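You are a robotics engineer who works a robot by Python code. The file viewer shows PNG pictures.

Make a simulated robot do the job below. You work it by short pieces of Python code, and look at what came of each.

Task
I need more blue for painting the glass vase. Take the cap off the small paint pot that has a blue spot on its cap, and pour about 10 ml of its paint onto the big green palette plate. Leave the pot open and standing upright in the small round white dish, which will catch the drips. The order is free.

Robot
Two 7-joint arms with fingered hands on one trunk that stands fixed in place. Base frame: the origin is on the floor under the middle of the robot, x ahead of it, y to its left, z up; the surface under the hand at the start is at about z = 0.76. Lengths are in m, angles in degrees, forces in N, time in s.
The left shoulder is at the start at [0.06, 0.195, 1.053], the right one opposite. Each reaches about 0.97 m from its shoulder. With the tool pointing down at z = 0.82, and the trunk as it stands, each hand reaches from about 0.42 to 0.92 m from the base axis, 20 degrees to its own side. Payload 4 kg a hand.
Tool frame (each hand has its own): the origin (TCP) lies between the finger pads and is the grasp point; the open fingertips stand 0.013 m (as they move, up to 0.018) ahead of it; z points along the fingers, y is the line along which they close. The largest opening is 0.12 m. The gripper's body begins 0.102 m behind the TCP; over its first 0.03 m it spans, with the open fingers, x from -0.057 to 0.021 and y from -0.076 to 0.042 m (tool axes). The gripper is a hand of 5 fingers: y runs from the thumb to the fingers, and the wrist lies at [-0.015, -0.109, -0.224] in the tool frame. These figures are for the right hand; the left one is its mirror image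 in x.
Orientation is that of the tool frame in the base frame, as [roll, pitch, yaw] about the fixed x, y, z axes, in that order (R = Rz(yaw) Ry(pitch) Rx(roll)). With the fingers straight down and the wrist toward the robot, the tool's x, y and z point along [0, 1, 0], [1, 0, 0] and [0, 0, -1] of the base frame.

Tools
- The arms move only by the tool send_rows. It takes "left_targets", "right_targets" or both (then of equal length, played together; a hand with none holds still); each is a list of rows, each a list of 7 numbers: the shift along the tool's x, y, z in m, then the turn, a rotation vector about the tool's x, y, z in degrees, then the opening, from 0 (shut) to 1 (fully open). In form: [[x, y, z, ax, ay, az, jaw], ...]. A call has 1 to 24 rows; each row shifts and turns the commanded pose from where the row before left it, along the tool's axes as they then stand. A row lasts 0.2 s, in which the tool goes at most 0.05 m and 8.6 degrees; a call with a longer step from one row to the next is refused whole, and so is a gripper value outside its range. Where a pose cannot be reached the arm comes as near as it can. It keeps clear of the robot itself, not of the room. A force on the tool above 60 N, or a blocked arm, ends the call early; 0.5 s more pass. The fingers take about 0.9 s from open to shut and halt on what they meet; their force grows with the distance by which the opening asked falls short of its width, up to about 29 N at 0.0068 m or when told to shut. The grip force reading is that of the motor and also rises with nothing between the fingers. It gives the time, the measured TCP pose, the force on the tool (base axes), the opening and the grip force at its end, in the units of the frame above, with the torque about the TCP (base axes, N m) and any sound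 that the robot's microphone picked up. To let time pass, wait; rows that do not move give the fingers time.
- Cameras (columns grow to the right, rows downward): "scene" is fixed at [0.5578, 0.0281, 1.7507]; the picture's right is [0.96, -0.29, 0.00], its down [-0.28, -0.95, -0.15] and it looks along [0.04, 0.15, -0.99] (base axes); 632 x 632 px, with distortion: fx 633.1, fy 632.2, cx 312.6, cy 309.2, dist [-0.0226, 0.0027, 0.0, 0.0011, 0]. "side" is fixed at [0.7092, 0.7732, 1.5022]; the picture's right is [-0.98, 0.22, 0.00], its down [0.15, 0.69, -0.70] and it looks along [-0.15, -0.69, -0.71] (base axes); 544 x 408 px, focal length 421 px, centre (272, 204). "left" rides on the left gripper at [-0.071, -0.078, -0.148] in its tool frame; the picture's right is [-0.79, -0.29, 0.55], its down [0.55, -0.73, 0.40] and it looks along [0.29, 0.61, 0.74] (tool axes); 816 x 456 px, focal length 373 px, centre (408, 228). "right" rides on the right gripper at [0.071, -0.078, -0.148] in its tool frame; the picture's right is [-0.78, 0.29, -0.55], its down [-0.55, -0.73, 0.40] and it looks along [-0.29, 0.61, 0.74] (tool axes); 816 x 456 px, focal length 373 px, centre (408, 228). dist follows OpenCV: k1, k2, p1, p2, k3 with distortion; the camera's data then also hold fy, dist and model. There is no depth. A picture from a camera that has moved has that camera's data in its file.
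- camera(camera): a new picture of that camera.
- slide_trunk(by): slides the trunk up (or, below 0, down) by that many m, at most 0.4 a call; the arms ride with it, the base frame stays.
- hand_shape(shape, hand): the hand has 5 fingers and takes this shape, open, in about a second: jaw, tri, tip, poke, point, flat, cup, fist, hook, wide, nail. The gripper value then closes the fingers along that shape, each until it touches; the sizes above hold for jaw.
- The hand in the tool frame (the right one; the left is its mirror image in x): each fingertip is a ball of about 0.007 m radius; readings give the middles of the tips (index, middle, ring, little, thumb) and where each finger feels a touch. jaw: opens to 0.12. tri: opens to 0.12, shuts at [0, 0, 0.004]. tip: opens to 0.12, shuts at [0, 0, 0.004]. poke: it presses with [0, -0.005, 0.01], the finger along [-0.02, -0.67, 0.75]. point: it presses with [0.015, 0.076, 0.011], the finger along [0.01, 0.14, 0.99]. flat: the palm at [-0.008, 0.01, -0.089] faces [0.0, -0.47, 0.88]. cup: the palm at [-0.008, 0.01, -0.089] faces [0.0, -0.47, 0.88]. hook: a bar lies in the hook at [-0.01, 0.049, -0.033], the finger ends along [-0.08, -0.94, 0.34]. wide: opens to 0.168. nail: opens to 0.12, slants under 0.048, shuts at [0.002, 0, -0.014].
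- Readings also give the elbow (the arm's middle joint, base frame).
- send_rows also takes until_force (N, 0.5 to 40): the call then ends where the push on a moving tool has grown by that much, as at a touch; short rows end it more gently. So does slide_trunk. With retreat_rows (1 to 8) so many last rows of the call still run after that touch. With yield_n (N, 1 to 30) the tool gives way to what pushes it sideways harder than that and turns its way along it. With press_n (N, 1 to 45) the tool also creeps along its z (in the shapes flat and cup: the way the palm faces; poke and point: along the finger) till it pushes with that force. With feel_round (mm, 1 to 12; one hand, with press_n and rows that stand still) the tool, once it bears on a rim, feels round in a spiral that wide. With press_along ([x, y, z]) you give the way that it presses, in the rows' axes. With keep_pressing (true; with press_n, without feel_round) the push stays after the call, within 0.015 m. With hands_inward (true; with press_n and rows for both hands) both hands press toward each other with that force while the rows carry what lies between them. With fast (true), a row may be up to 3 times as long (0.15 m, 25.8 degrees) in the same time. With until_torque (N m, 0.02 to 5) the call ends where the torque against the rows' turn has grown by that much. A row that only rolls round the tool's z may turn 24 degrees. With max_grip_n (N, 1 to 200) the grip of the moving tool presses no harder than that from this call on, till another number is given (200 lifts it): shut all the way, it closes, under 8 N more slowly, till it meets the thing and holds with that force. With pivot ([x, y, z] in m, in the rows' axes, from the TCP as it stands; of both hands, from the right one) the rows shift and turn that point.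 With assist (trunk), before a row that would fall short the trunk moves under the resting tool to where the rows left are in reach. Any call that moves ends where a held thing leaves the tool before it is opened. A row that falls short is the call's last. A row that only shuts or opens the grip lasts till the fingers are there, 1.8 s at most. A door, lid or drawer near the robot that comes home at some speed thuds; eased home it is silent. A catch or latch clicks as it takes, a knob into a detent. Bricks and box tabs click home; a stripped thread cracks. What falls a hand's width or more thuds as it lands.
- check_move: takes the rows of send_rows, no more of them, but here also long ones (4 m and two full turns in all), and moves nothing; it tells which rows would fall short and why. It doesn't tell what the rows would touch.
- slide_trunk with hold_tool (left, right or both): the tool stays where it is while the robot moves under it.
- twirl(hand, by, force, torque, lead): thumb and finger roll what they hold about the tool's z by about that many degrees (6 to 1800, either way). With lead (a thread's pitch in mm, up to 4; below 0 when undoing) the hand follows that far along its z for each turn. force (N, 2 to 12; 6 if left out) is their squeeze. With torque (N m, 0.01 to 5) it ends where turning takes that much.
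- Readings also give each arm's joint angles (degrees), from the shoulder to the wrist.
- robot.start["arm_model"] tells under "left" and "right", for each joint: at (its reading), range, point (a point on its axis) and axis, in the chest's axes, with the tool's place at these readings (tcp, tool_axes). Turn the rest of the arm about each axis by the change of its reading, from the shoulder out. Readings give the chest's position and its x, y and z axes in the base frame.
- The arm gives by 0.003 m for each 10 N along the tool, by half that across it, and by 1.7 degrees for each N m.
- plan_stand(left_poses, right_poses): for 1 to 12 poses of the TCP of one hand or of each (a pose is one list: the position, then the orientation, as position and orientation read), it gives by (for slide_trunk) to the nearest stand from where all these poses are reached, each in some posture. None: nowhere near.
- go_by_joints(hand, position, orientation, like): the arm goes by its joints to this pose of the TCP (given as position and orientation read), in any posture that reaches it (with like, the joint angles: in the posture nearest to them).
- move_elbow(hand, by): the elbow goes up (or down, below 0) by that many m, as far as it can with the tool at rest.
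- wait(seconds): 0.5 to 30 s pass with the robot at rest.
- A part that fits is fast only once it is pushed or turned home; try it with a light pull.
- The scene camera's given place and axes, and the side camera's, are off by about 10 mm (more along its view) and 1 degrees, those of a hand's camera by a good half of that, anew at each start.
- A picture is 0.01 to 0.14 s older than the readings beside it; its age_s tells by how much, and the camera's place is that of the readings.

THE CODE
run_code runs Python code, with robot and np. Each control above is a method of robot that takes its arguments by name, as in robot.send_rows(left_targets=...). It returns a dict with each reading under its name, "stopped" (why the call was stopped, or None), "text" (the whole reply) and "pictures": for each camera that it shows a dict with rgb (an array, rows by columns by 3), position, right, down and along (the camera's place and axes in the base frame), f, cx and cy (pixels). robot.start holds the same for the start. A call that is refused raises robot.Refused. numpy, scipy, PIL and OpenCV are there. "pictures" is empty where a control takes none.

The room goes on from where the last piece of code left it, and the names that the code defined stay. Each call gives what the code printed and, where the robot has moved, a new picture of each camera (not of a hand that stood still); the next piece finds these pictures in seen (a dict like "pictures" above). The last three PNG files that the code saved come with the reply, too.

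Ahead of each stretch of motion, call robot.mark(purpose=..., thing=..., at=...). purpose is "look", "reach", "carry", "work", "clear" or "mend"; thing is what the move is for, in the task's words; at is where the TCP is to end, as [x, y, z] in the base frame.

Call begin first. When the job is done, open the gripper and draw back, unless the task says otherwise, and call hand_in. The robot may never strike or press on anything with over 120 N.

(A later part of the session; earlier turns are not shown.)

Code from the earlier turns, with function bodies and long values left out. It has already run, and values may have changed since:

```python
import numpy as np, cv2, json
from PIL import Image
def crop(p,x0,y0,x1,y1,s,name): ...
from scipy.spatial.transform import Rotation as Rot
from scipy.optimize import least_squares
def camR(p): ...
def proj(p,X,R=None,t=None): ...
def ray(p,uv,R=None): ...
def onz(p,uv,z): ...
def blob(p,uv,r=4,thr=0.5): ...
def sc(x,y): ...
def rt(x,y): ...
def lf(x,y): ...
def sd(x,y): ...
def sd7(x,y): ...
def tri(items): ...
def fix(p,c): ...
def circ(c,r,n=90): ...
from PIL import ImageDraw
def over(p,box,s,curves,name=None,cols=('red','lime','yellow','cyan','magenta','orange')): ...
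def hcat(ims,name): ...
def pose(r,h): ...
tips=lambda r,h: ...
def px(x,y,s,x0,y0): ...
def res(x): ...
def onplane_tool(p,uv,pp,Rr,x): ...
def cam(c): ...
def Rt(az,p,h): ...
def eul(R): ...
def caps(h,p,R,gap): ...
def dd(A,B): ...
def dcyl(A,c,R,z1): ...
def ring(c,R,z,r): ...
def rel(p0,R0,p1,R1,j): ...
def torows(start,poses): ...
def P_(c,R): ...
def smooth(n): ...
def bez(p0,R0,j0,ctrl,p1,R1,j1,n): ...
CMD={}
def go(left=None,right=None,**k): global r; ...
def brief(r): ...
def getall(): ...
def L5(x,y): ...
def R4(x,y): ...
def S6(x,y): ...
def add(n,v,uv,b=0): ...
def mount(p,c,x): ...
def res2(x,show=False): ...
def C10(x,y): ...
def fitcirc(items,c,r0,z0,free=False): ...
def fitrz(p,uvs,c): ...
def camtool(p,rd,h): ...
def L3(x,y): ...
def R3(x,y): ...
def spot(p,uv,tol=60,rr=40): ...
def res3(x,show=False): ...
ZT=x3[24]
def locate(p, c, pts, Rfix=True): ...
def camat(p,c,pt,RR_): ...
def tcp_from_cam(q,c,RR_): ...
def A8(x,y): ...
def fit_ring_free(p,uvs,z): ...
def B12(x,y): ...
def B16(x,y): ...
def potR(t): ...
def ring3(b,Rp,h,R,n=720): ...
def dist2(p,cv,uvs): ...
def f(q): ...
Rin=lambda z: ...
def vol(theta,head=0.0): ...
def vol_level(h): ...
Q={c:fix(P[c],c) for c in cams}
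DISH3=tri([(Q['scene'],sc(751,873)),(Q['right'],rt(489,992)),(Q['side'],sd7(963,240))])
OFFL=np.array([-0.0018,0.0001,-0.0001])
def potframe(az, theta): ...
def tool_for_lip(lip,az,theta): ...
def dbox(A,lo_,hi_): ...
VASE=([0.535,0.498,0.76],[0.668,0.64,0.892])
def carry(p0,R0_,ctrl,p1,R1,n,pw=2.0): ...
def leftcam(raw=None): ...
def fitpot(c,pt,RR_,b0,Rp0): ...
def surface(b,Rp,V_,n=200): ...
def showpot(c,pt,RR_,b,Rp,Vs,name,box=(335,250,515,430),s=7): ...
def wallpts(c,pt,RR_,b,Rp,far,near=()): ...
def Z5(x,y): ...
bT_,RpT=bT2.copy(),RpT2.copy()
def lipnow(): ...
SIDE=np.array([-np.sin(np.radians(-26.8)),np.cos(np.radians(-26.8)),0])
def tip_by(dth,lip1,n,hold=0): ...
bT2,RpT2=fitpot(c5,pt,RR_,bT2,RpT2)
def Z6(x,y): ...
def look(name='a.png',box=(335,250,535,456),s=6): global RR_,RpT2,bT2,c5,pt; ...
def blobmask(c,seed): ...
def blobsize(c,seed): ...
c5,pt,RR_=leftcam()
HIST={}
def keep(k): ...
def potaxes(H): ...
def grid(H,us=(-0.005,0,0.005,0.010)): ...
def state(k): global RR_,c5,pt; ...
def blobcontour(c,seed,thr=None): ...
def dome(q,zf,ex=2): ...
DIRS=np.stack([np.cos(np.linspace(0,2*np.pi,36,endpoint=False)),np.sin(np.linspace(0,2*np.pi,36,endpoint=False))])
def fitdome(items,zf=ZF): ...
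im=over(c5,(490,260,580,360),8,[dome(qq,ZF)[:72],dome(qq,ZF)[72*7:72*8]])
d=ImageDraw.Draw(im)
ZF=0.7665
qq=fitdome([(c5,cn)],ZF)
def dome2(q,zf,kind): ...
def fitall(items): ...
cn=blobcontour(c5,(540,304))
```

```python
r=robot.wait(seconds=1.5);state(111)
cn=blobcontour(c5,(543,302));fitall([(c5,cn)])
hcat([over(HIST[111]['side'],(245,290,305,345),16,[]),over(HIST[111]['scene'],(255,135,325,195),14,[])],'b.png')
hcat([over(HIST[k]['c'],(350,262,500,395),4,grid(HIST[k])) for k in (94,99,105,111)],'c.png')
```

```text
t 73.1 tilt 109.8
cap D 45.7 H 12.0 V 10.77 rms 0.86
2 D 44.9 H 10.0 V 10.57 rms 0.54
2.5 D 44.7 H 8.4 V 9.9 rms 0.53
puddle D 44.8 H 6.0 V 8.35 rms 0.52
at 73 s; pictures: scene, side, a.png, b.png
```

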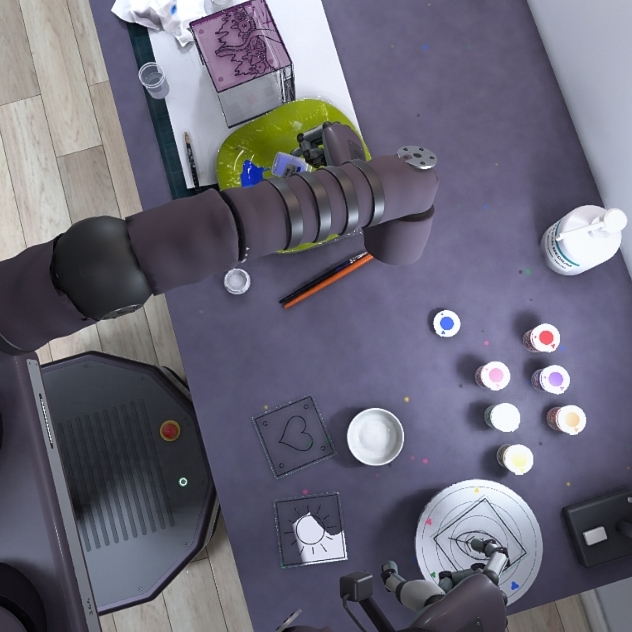

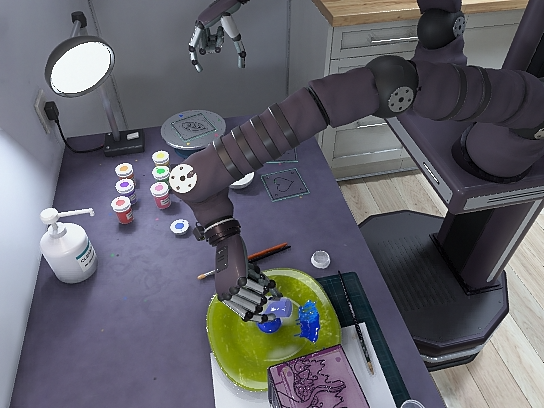

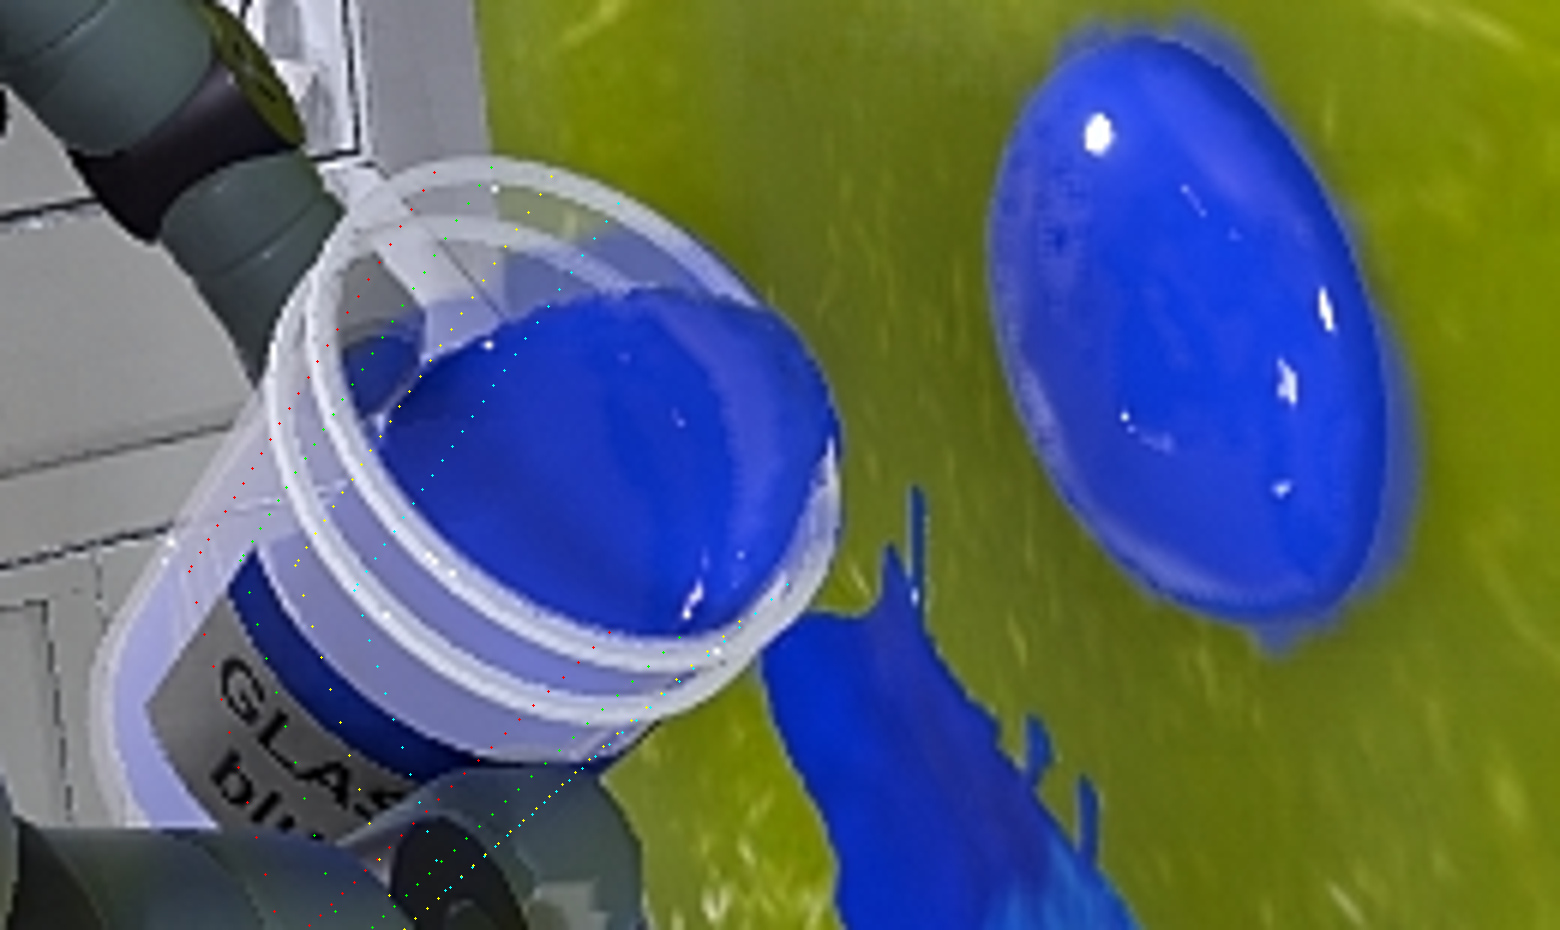

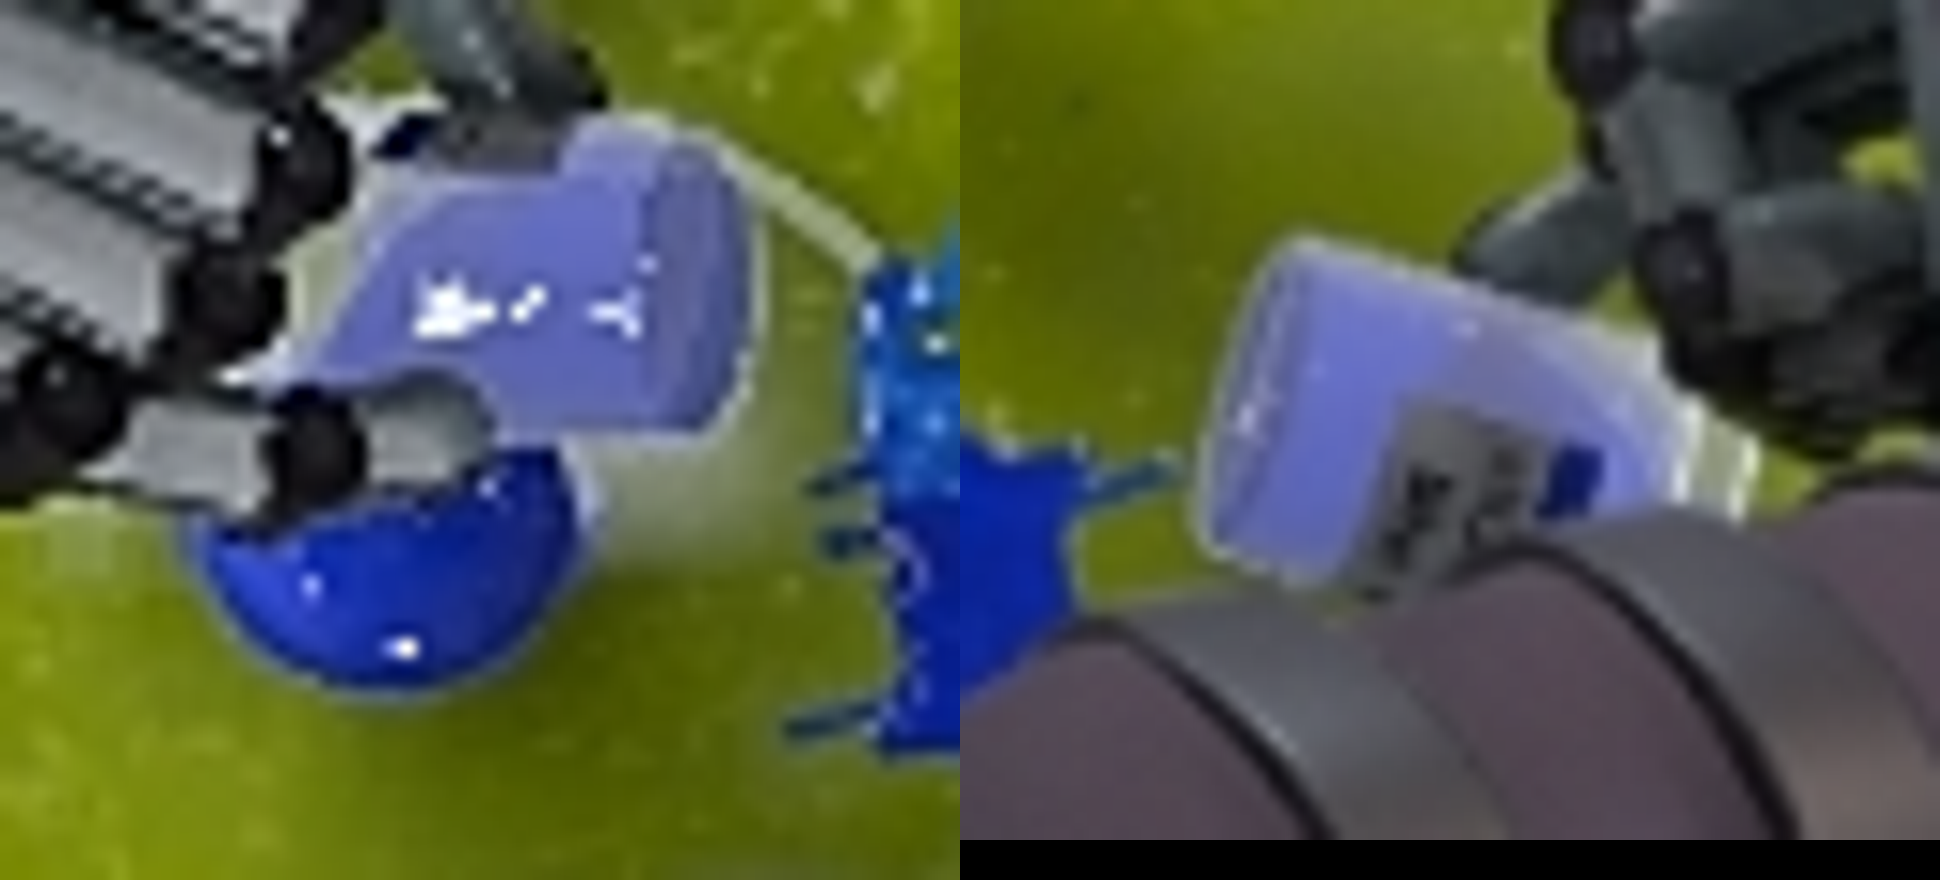

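```python
for k,seed in ((99,(533,311)),(105,(538,305)),(110,(543,302)),(111,(543,302))):
    print(k);fitall([(HIST[k]['c'],blobcontour(HIST[k]['c'],seed,0.7))])
def unwrap(H,side=1,S_=14):
    b,u,v,a=potaxes(H);hs=np.arange(0.0,0.054,1e-3/S_);us=np.arange(-0.017,0.017,1e-3/S_)
    HH,UU=np.meshgrid(hs,us);ww=np.sqrt(np.clip(Rin(HH)**2-UU**2,0,None))*side
    X=b+HH[...,None]*a+UU[...,None]*u+ww[...,None]*v
    uv=proj(H['c'],X.reshape(-1,3)).reshape(*HH.shape,2)-0.5
    im=cv2.remap(np.asarray(H['c']['rgb']).astype(np.uint8),uv[...,0].astype(np.float32),uv[...,1].astype(np.float32),cv2.INTER_CUBIC)
    im=Image.fromarray(im);d=ImageDraw.Draw(im)
    for h in range(0,55,10):
        for u0 in range(-15,16,5): x_,y_=h*S_,(u0+17)*S_;d.ellipse([x_-2,y_-2,x_+2,y_+2],fill='red' if u0 else 'yellow')
    return im
b,u,v,a=potaxes(HIST[111]);sgn=1 if (HIST[111]['c']['position']-b)@v<0 else -1
ims=[unwrap(HIST[k],sgn) for k in (94,99,105,111)]
o=Image.new('RGB',(ims[0].width*2,ims[0].height*2))
for i,m in enumerate(ims): o.paste(m,((i%2)*m.width,(i//2)*m.height))
o.save('a.png')
```

```text
99
cap D 27.4 H 5.9 V 1.86 rms 0.51
2 D 27.4 H 2.0 V 0.78 rms 0.54
2.5 D 27.3 H 2.0 V 0.88 rms 0.55
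puddle D 27.0 H 2.0 V 1.07 rms 0.65
105
cap D 38.2 H 4.3 V 2.5 rms 0.72
2 D 38.1 H 2.1 V 1.59 rms 0.73
2.5 D 38.0 H 2.0 V 1.7 rms 0.73
puddle D 37.6 H 2.0 V 2.12 rms 0.83
110
cap D 43.0 H 7.9 V 5.97 rms 0.81
2 D 42.8 H 4.1 V 3.94 rms 0.81
2.5 D 42.7 H 3.2 V 3.45 rms 0.81
puddle D 42.5 H 2.0 V 2.72 rms 0.84
111
cap D 43.7 H 5.1 V 3.91 rms 0.65
2 D 43.5 H 3.8 V 3.73 rms 0.61
2.5 D 43.4 H 2.8 V 3.06 rms 0.6
puddle D 43.1 H 2.0 V 2.8 rms 0.65
at 73 s; pictures: a.png
```

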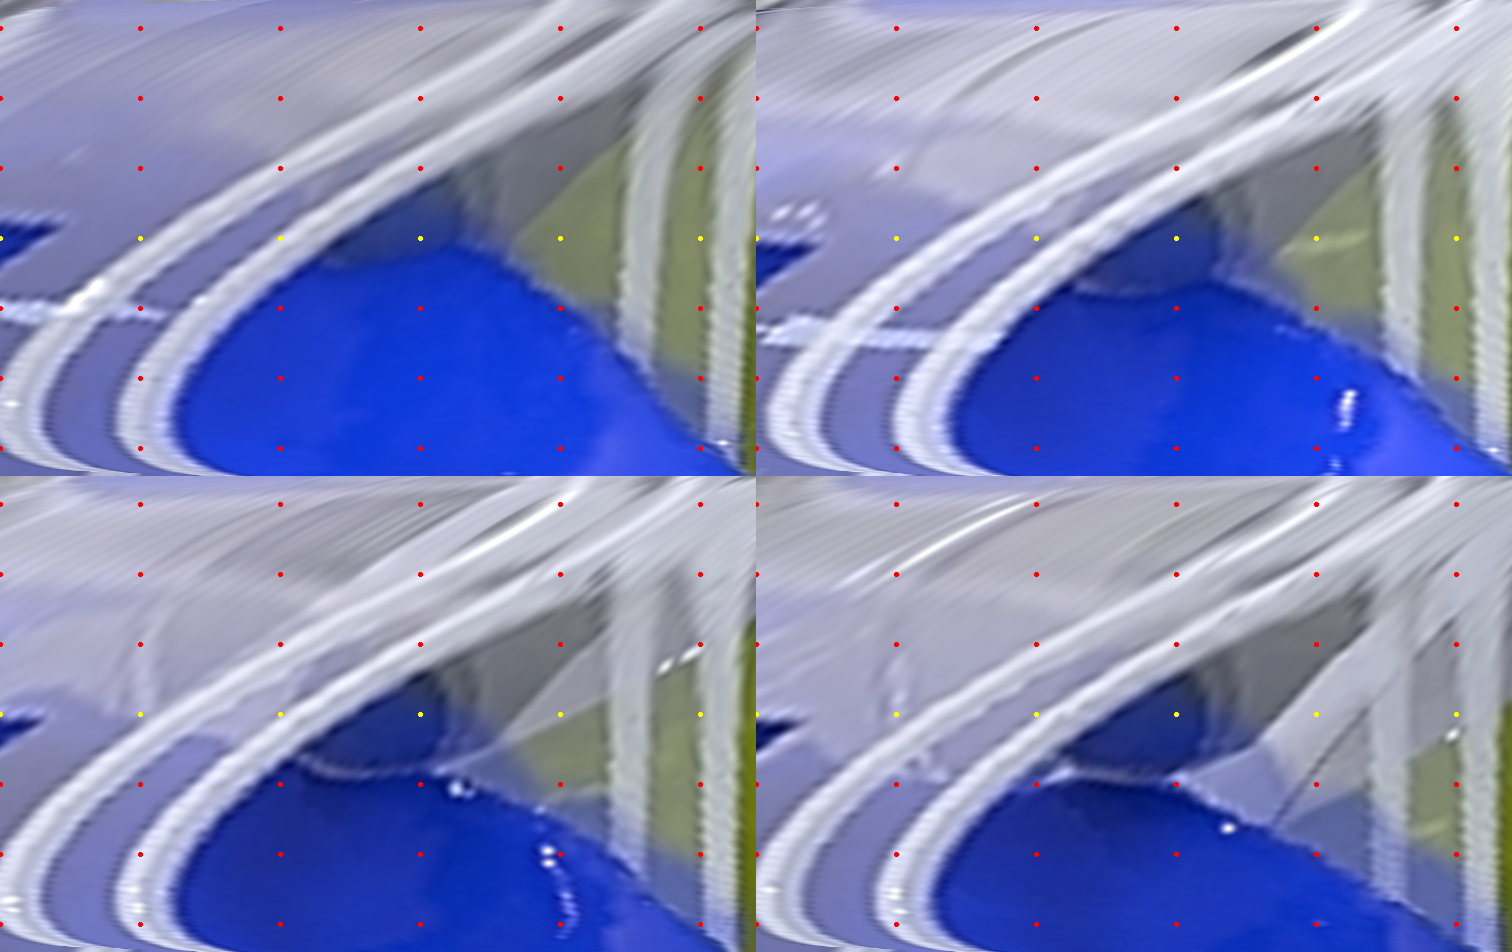

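```python
p0,R0_,_=CMD['left'];Rp0=R0_@RpT;dn=-Rp0[2,:2];dn/=np.linalg.norm(dn)
b,u,v,a=potaxes(HIST[111]);lipT=bT_+RpT@np.r_[dn*0.0195,0.052];l0=p0+OFFL+R0_@lipT
th0=np.degrees(np.arccos(Rp0[2,2]));print(l0,th0)
ps=[];n=20
for uu in smooth(n):
    th=th0*(1-uu);dR=Rot.from_rotvec(SIDE*np.radians(th-th0)).as_matrix()
    l=l0+np.array([0.006*uu**2,-0.035*uu**3,0.062*uu**1.5]);R=dR@R0_
    ps.append((l-R@lipT-OFFL,R,0.0))
for p,R,_ in ps[::2]+[ps[-1]]:
    A=caps('left',p,R,0.036);ax=R@RpT[:,2];b=p+R@bT_
    print(np.round(p,3),'tilt',round(np.degrees(np.arccos(ax[2])),1),'bottom z',round(b[2]-0.017*np.sqrt(1-ax[2]**2),3),'hand low',round((A[:,2]-A[:,3]).min(),3),dbox(A,*VASE))
rows=np.array(torows(CMD['left'][:2],ps));print(np.linalg.norm(rows[:,3:6],axis=1).max(),robot.check_move(left_targets=rows.tolist())['text'].split('\n')[0])
```

```text
[0.64199932 0.36799864 0.801     ] 111.71285763425864
[0.635 0.382 0.831] tilt 109.0 bottom z 0.821 hand low 0.821 81.7
[0.63  0.384 0.831] tilt 97.9 bottom z 0.813 hand low 0.82 75.1
[0.625 0.386 0.83 ] tilt 85.9 bottom z 0.807 hand low 0.819 68.6
[0.622 0.387 0.83 ] tilt 73.9 bottom z 0.801 hand low 0.819 63.3
[0.62  0.387 0.829] tilt 61.9 bottom z 0.797 hand low 0.818 58.3
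[0.62  0.384 0.83 ] tilt 49.9 bottom z 0.795 hand low 0.818 53.2
[0.621 0.38  0.83 ] tilt 37.8 bottom z 0.795 hand low 0.819 47.5
[0.623 0.374 0.832] tilt 25.8 bottom z 0.797 hand low 0.821 46.0
[0.627 0.365 0.835] tilt 13.8 bottom z 0.802 hand low 0.825 50.4
[0.631 0.354 0.839] tilt 2.7 bottom z 0.809 hand low 0.818 58.7
[0.632 0.351 0.84 ] tilt 0.0 bottom z 0.811 hand low 0.816 61.3
6.006067614745101 every row is in reach
at 73 s; pictures: scene, side
```

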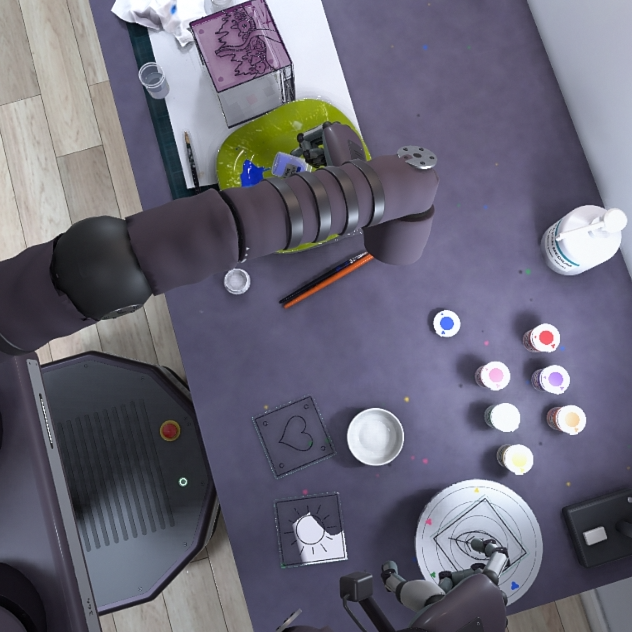

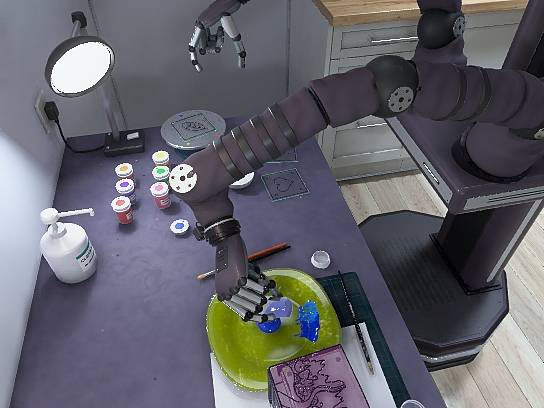

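```python
robot.mark(purpose='work',thing='end the pour: right the blue paint pot over the palette plate',at=list(map(float,ps[-1][0])))
go(ps+[ps[-1]]*4);brief(r);look(box=(335,250,515,430),s=7);keep(0)
```

```text
left err mm [-4.4  1.6  0.4] deg [0.02 0.   0.15]
time: 78.0
left_position: [0.6281, 0.3527, 0.84]
left_orientation: [174.8, 61.9, 150.5]
left_contact_force: [-0.4, 0.2, 0.0]
left_mean force: [0.28, 0.19, -0.02]
left_wrist_torque: [-0.01, 0.05, 0.0]
left_finger_gap: 0.0214
left_gripper_force: 21.9
left_shape: tip
left_fingertips: [[-0.0006, 0.0123, 0.0057], [0.0083, -0.0049, -0.0711], [0.0242, -0.006, -0.0788], [0.0376, -0.0081, -0.084], [-0.0011, -0.0306, 0.0037]]
left_touch: [[0.0, 0.0102, 0.0065], -, -, -, [-0.0008, -0.0252, 0.0039]]
left_joint angles: [19.5, 36.4, 1.7, 126.9, 4.5, -59.7, 48.2]
left_elbow: [0.2849, 0.3579, 1.2703]
right_position: [0.6385, -0.1684, 1.0282]
right_orientation: [-180.0, -10.3, 88.1]
right_contact_force: [0.7, -0.1, -0.4]
right_mean force: [0.08, -0.09, 0.04]
right_wrist_torque: [-0.02, 0.0, 0.0]
right_finger_gap: 0.0851
right_gripper_force: 0.1
right_shape: tip
right_fingertips: [[-0.0002, 0.0486, 0.0049], [-0.0085, -0.0071, -0.0557], [-0.0241, -0.01, -0.0658], [-0.0371, -0.011, -0.073], [-0.0003, -0.0501, 0.0038]]
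right_joint angles: [-24.1, 16.5, -14.1, 108.5, -32.0, 23.1, 36.3]
right_elbow: [0.1863, -0.2614, 1.3759]
left joints allow a turn about the tool's z of: [330.0, -50.0] stopped: None
moved [0.  0.3 0.9] [ 1.09 -0.28] tilt 1.08 az -166.8
t 78.0 [19.5, 36.4, 1.7, 126.9, 4.5, -59.7, 48.2]
at 78 s; pictures: scene, left, side, a.png
```

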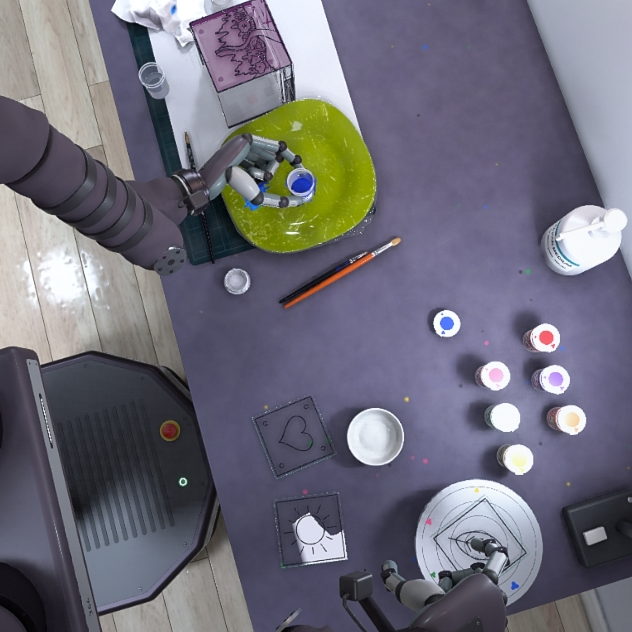

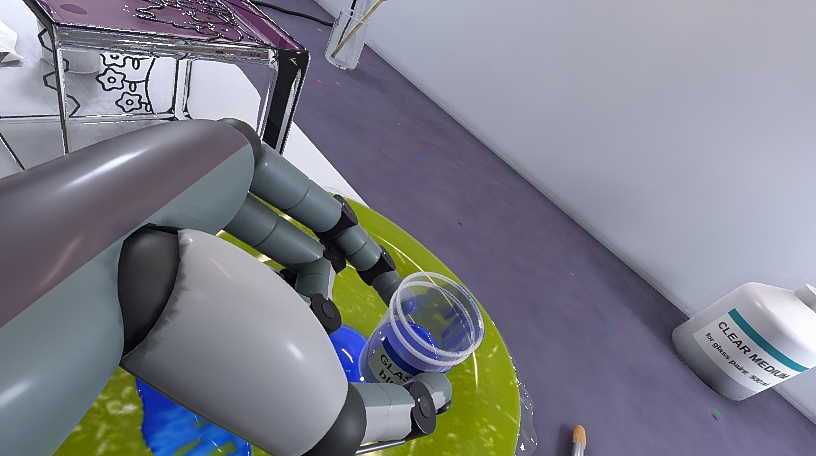

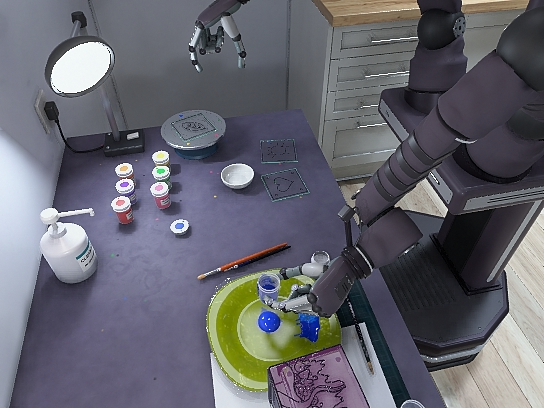

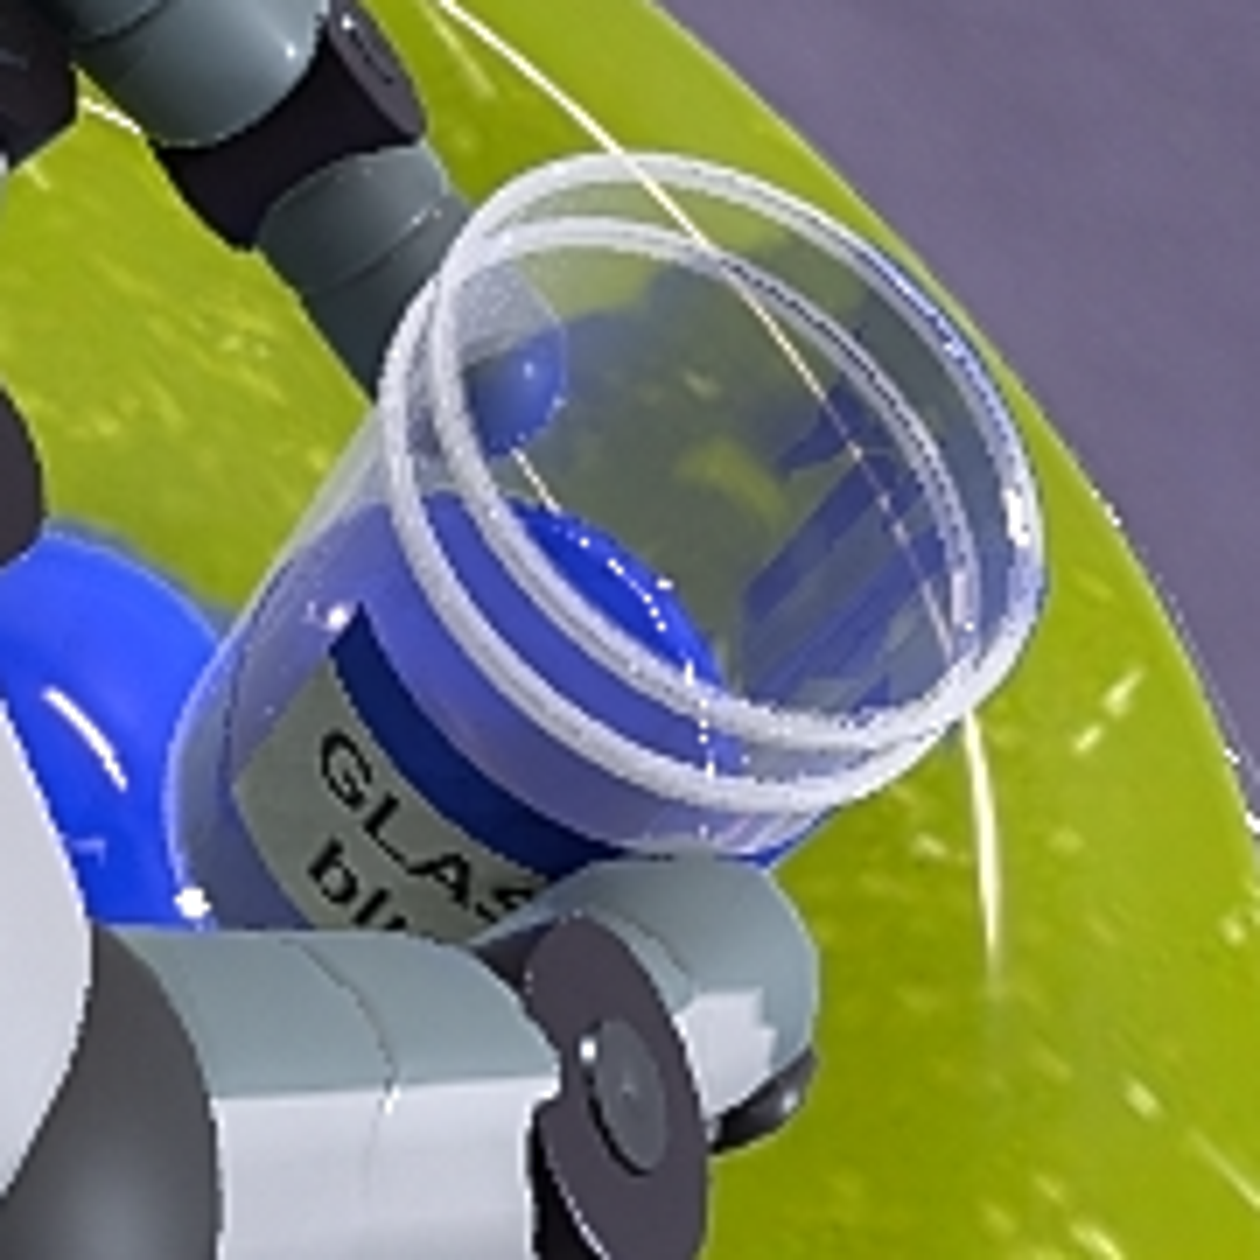

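```python
def Z7(x,y): return px(x,y,7,335,250)
o=wallpts(c5,pt,RR_,bT2,RpT2,[Z7(*u) for u in [(330,555),(390,505),(450,490),(510,498),(580,525),(650,580),(700,640),(725,690)]],[Z7(*u) for u in [(228,690),(232,770)]])
b=pt+RR_@bT2;Rp=RR_@RpT2
cv=[ring3(b,Rp,h,Rin(h),90) for h in (0.016,0.019,0.022)]+[ring3(b,Rp,0,0.017,60)]
over(c5,(345,265,495,395),9,cv,'a.png')
hcat([over(HIST[0]['side'],(248,268,292,338),14,cv),over(HIST[0]['scene'],(275,160,325,210),18,cv)],'b.png')
```

```text
[(-110, 10.9), (-120, 15.7), (-135, 17.1), (-150, 17.5), (-168, 17.9), (172, 18.1), (153, 18.5), (140, 18.6), (-61, 11.0), (-41, 11.4)]
h0 14.6 slope [-12.    6.6] V 11.8
at 78 s; pictures: a.png, b.png
```

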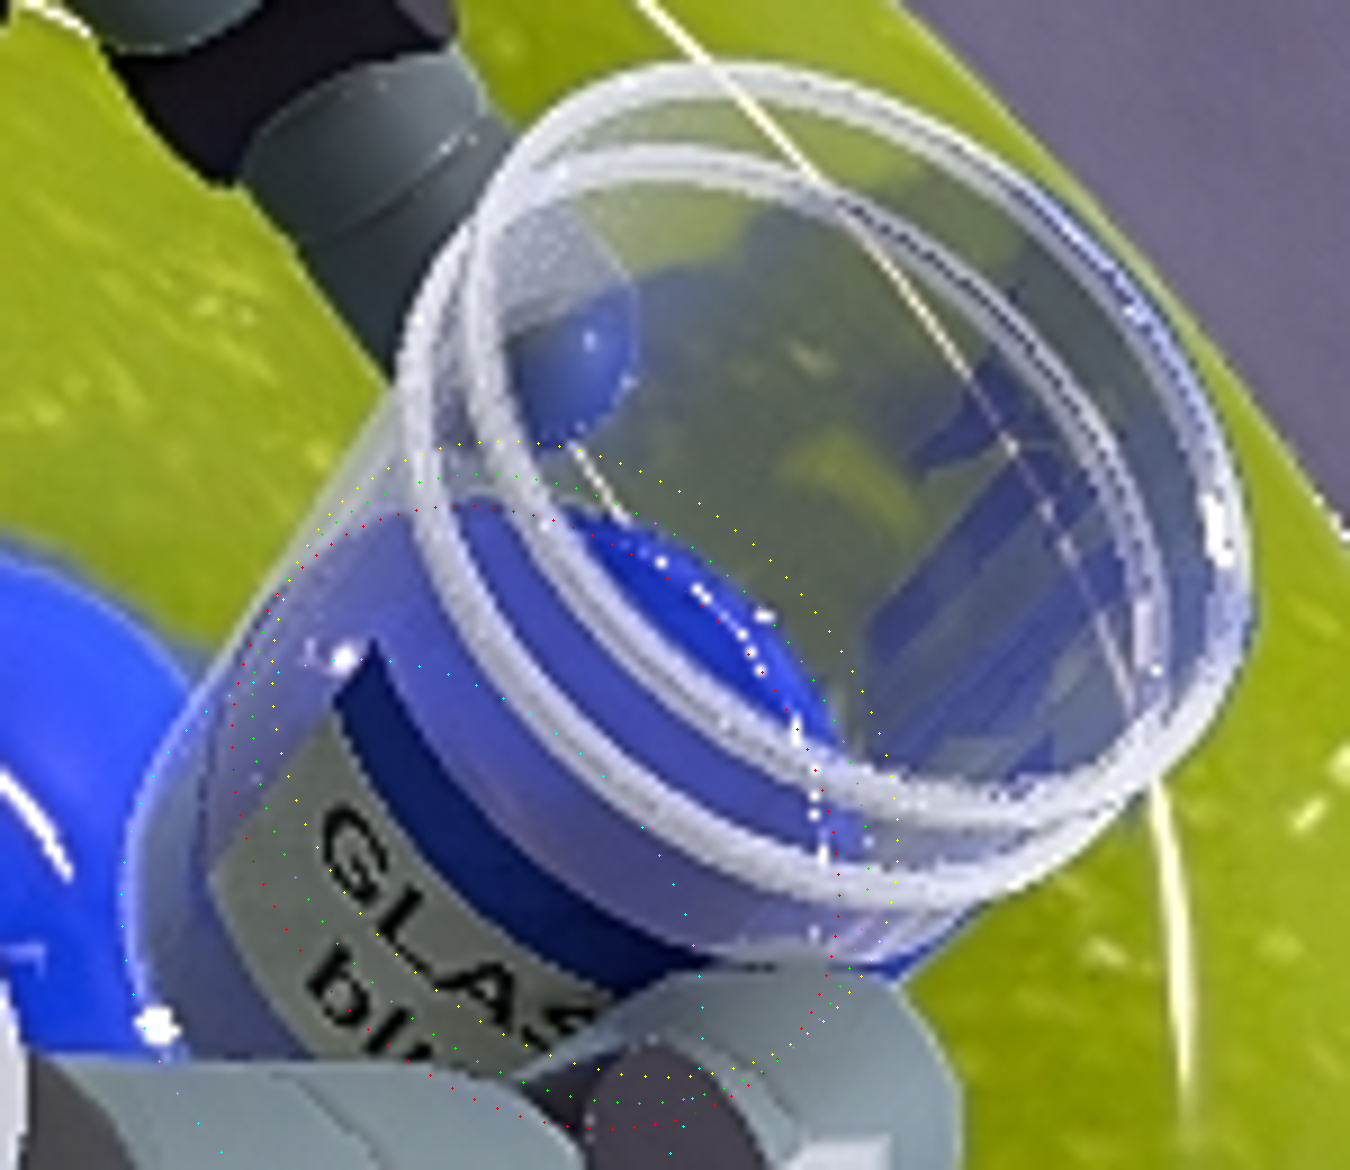

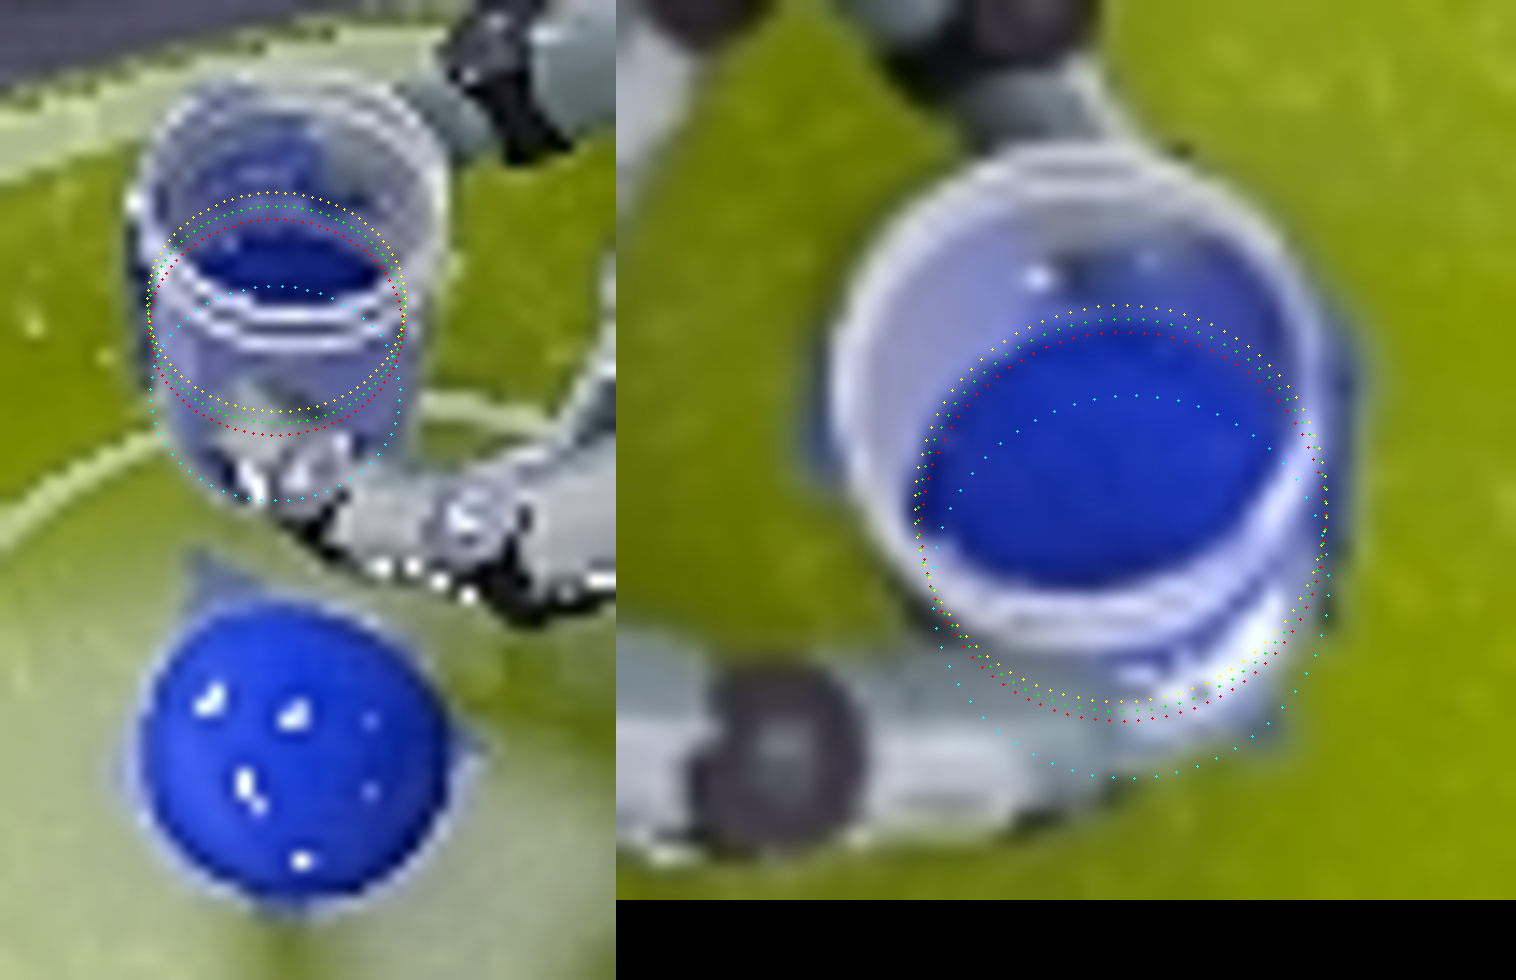

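```python
H=HIST[0]
def toolgrid(): return [tips(r,'left')]
over(H['scene'],(215,120,335,220),11,toolgrid(),'a.png');over(H['side'],(250,250,360,335),12,toolgrid(),'b.png')
print(np.round(bT2,4),np.round(RpT2[:,2],3), np.round(RpT[:,2],3))
```

```text
[ 0.0225 -0.0092  0.0183] [-0.875  0.031 -0.482] [-0.882  0.043 -0.469]
at 78 s; pictures: a.png, b.png
```

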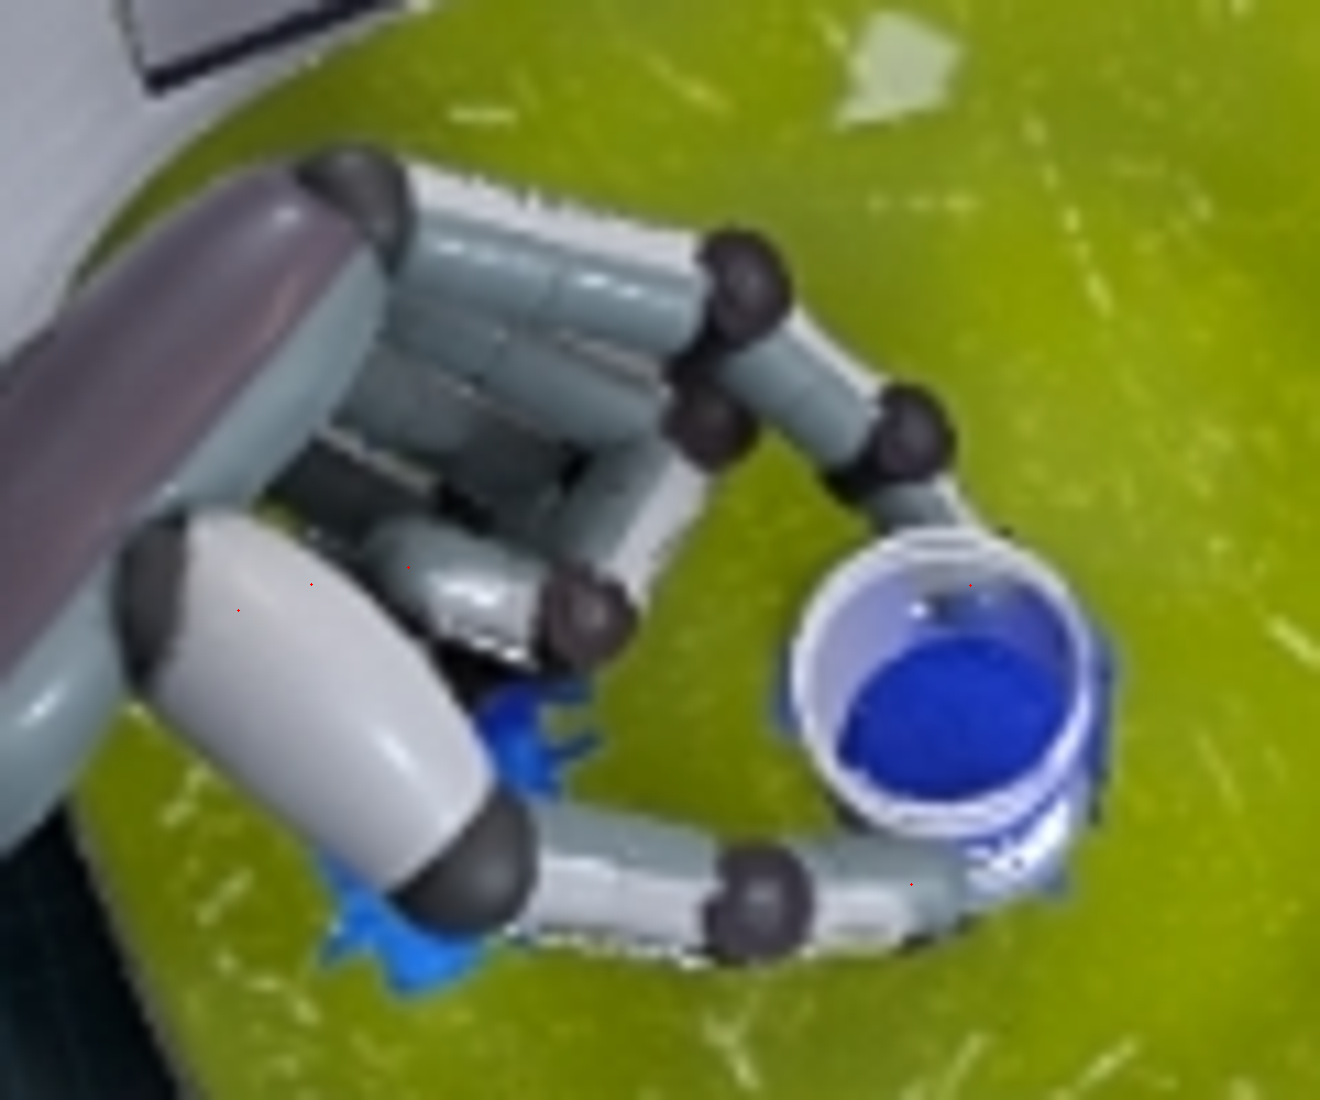

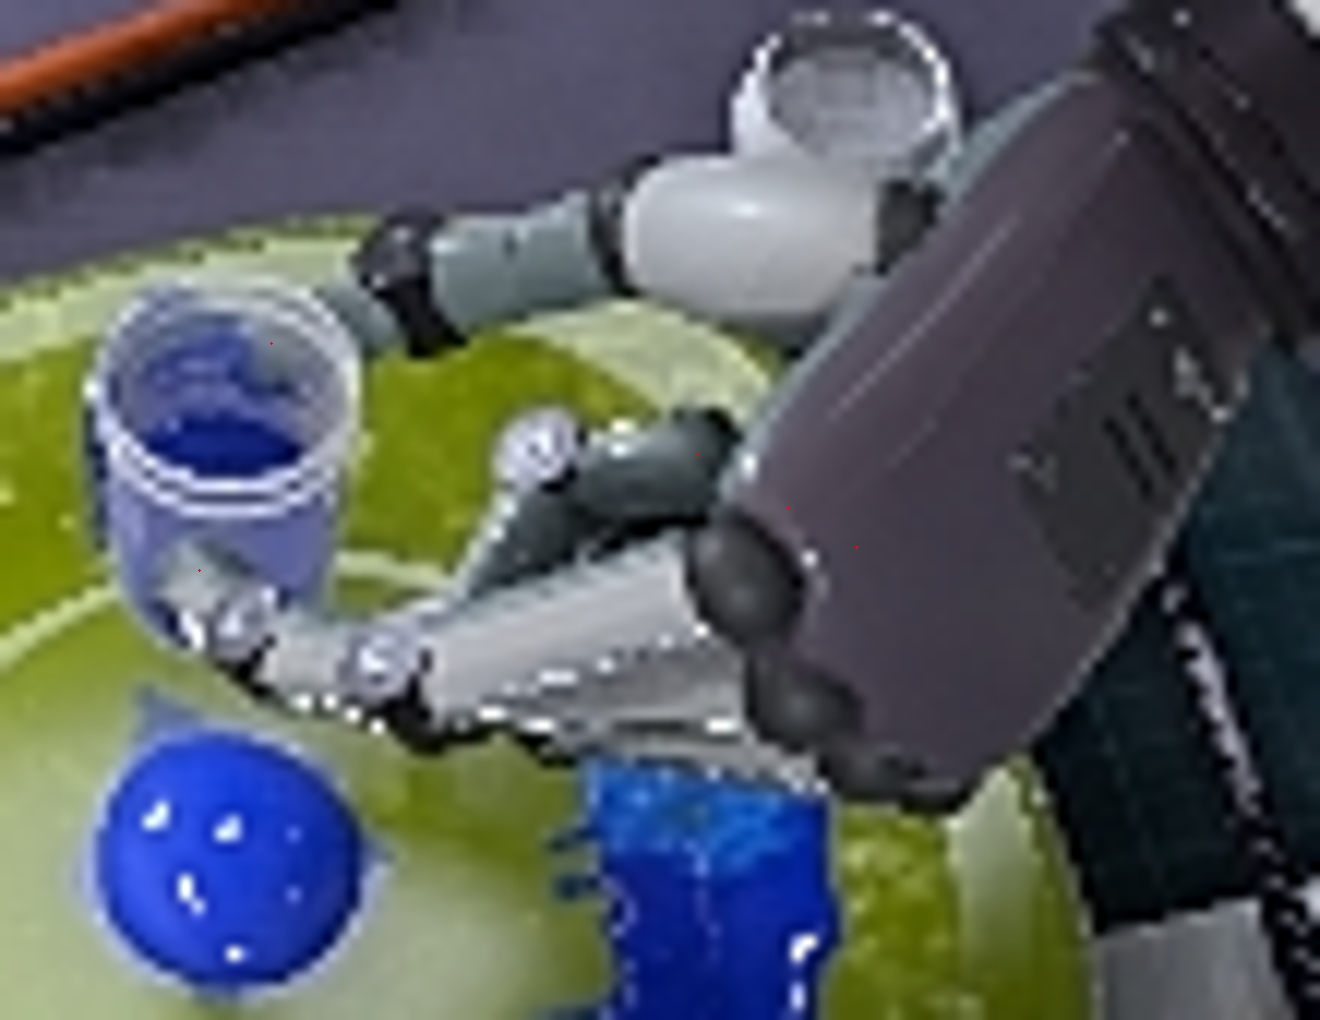

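```python
J={}
for n,uv,xx in [('iPIP',(742,288),-0.014),('iDIP',(905,435),-0.009),('mPIP',(710,425),0.001),('mDIP',(585,617),0.001),('tIP',(757,903),-0.009),('tMCP',(465,865),-0.004)]:
    J[n]=onplane_tool(H['scene'],px(*uv,11,215,120),pt,RR_,xx);print(n,np.round(J[n],4))
def capsL(p,R,op=0.0,fw=0.0):
    L=[]
    def ch(pts,rs):
        for a,b,ra,rb in zip(pts[:-1],pts[1:],rs[:-1],rs[1:]):
            for s in np.linspace(0,1,10): L.append([*(np.array(a)*(1-s)+np.array(b)*s),ra*(1-s)+rb*s])
    ch([(-0.011,0.034,-0.094),(-0.006,J['iPIP'][1]+op*.4,J['iPIP'][2]),(-0.002,J['iDIP'][1]+op*.8,J['iDIP'][2]),(0,0.0135+op,0.005)],[.011,.0105,.0095,.007])
    ch([(-0.004,-0.025,-0.108),(-0.003,J['tMCP'][1]-op*.3,J['tMCP'][2]),(-0.001,J['tIP'][1]-op*.7,J['tIP'][2]),(-0.001,-0.031-op,0.004)],[.016,.012,.010,.008])
    m1,m2=J['mPIP'],J['mDIP']
    for x,dy,dz in ((0.009,0,0),(0.026,-0.003,-0.007),(0.042,-0.006,-0.015)):
        ch([(x+0.003,0.038,-0.094),(x,m1[1]+dy,m1[2]+dz+fw*.2),(x,m2[1]+dy,m2[2]+dz+fw),(x-0.002,-0.007,-0.071+dz+fw)],[.011,.0105,.0095,.007])
    ch([(0.04,0.025,-0.1),(0.03,-0.04,-0.14)],[.018,.022]);ch([(0.015,-0.055,-0.152),(0.015,-0.109,-0.224)],[.042,.058])
    L=np.array(L);L[:,:3]=L[:,:3]@R.T+p;return L
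DISH=DISH3[:2].copy();ZD=ZT+0.004
bT_,RpT=bT2.copy(),RpT2.copy()
def place_pose(az,lean,z=ZD,xy=None):
    xy=DISH if xy is None else xy
    ax=RpT[:,2];f=np.array([0,0,1.])-ax*ax[2];f/=np.linalg.norm(f);Bt=np.stack([f,np.cross(ax,f),ax],1)
    Bw=Rot.from_euler('ZY',[az,lean],degrees=True).as_matrix();R=Bw@Bt.T
    return np.array([*xy,z+0.017*np.sin(np.radians(abs(lean)))])-R@bT_,R
rim=ring(DISH,0.041,DISH3[2],0.0015);print(DISH3[2]-ZT)
for lean in (0,3,6):
    p,R=place_pose(-60,lean)
    print(lean,[(dd(capsL(p,R,op,fw),rim)[:2]) for op,fw in ((0,0),(0.003,0.012),(0.006,0.015))],round((capsL(p,R)[:,2]-capsL(p,R)[:,3]).min()-ZT,4), 'pinch height',round((p+R@[0,-0.009,0.0045])[2]-ZT,4))
```

```text
iPIP [-0.014   0.0376 -0.0427]
iDIP [-0.009   0.0268 -0.0141]
mPIP [ 0.001   0.0236 -0.0382]
mDIP [ 0.001  -0.007  -0.0513]
tIP [-0.009  -0.0412 -0.0246]
tMCP [-0.004  -0.0455 -0.0641]
0.02920800482896202
0 [(np.float64(1.5), 53), (np.float64(0.5), 54), (np.float64(-0.7), 54)] 0.0117 pinch height 0.0304
3 [(np.float64(3.5), 22), (np.float64(2.3), 54), (np.float64(0.8), 55)] 0.0163 pinch height 0.0313
6 [(np.float64(5.0), 22), (np.float64(3.7), 23), (np.float64(2.2), 56)] 0.0209 pinch height 0.0321
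at 78 s; pictures: none, as the robot has not moved
```

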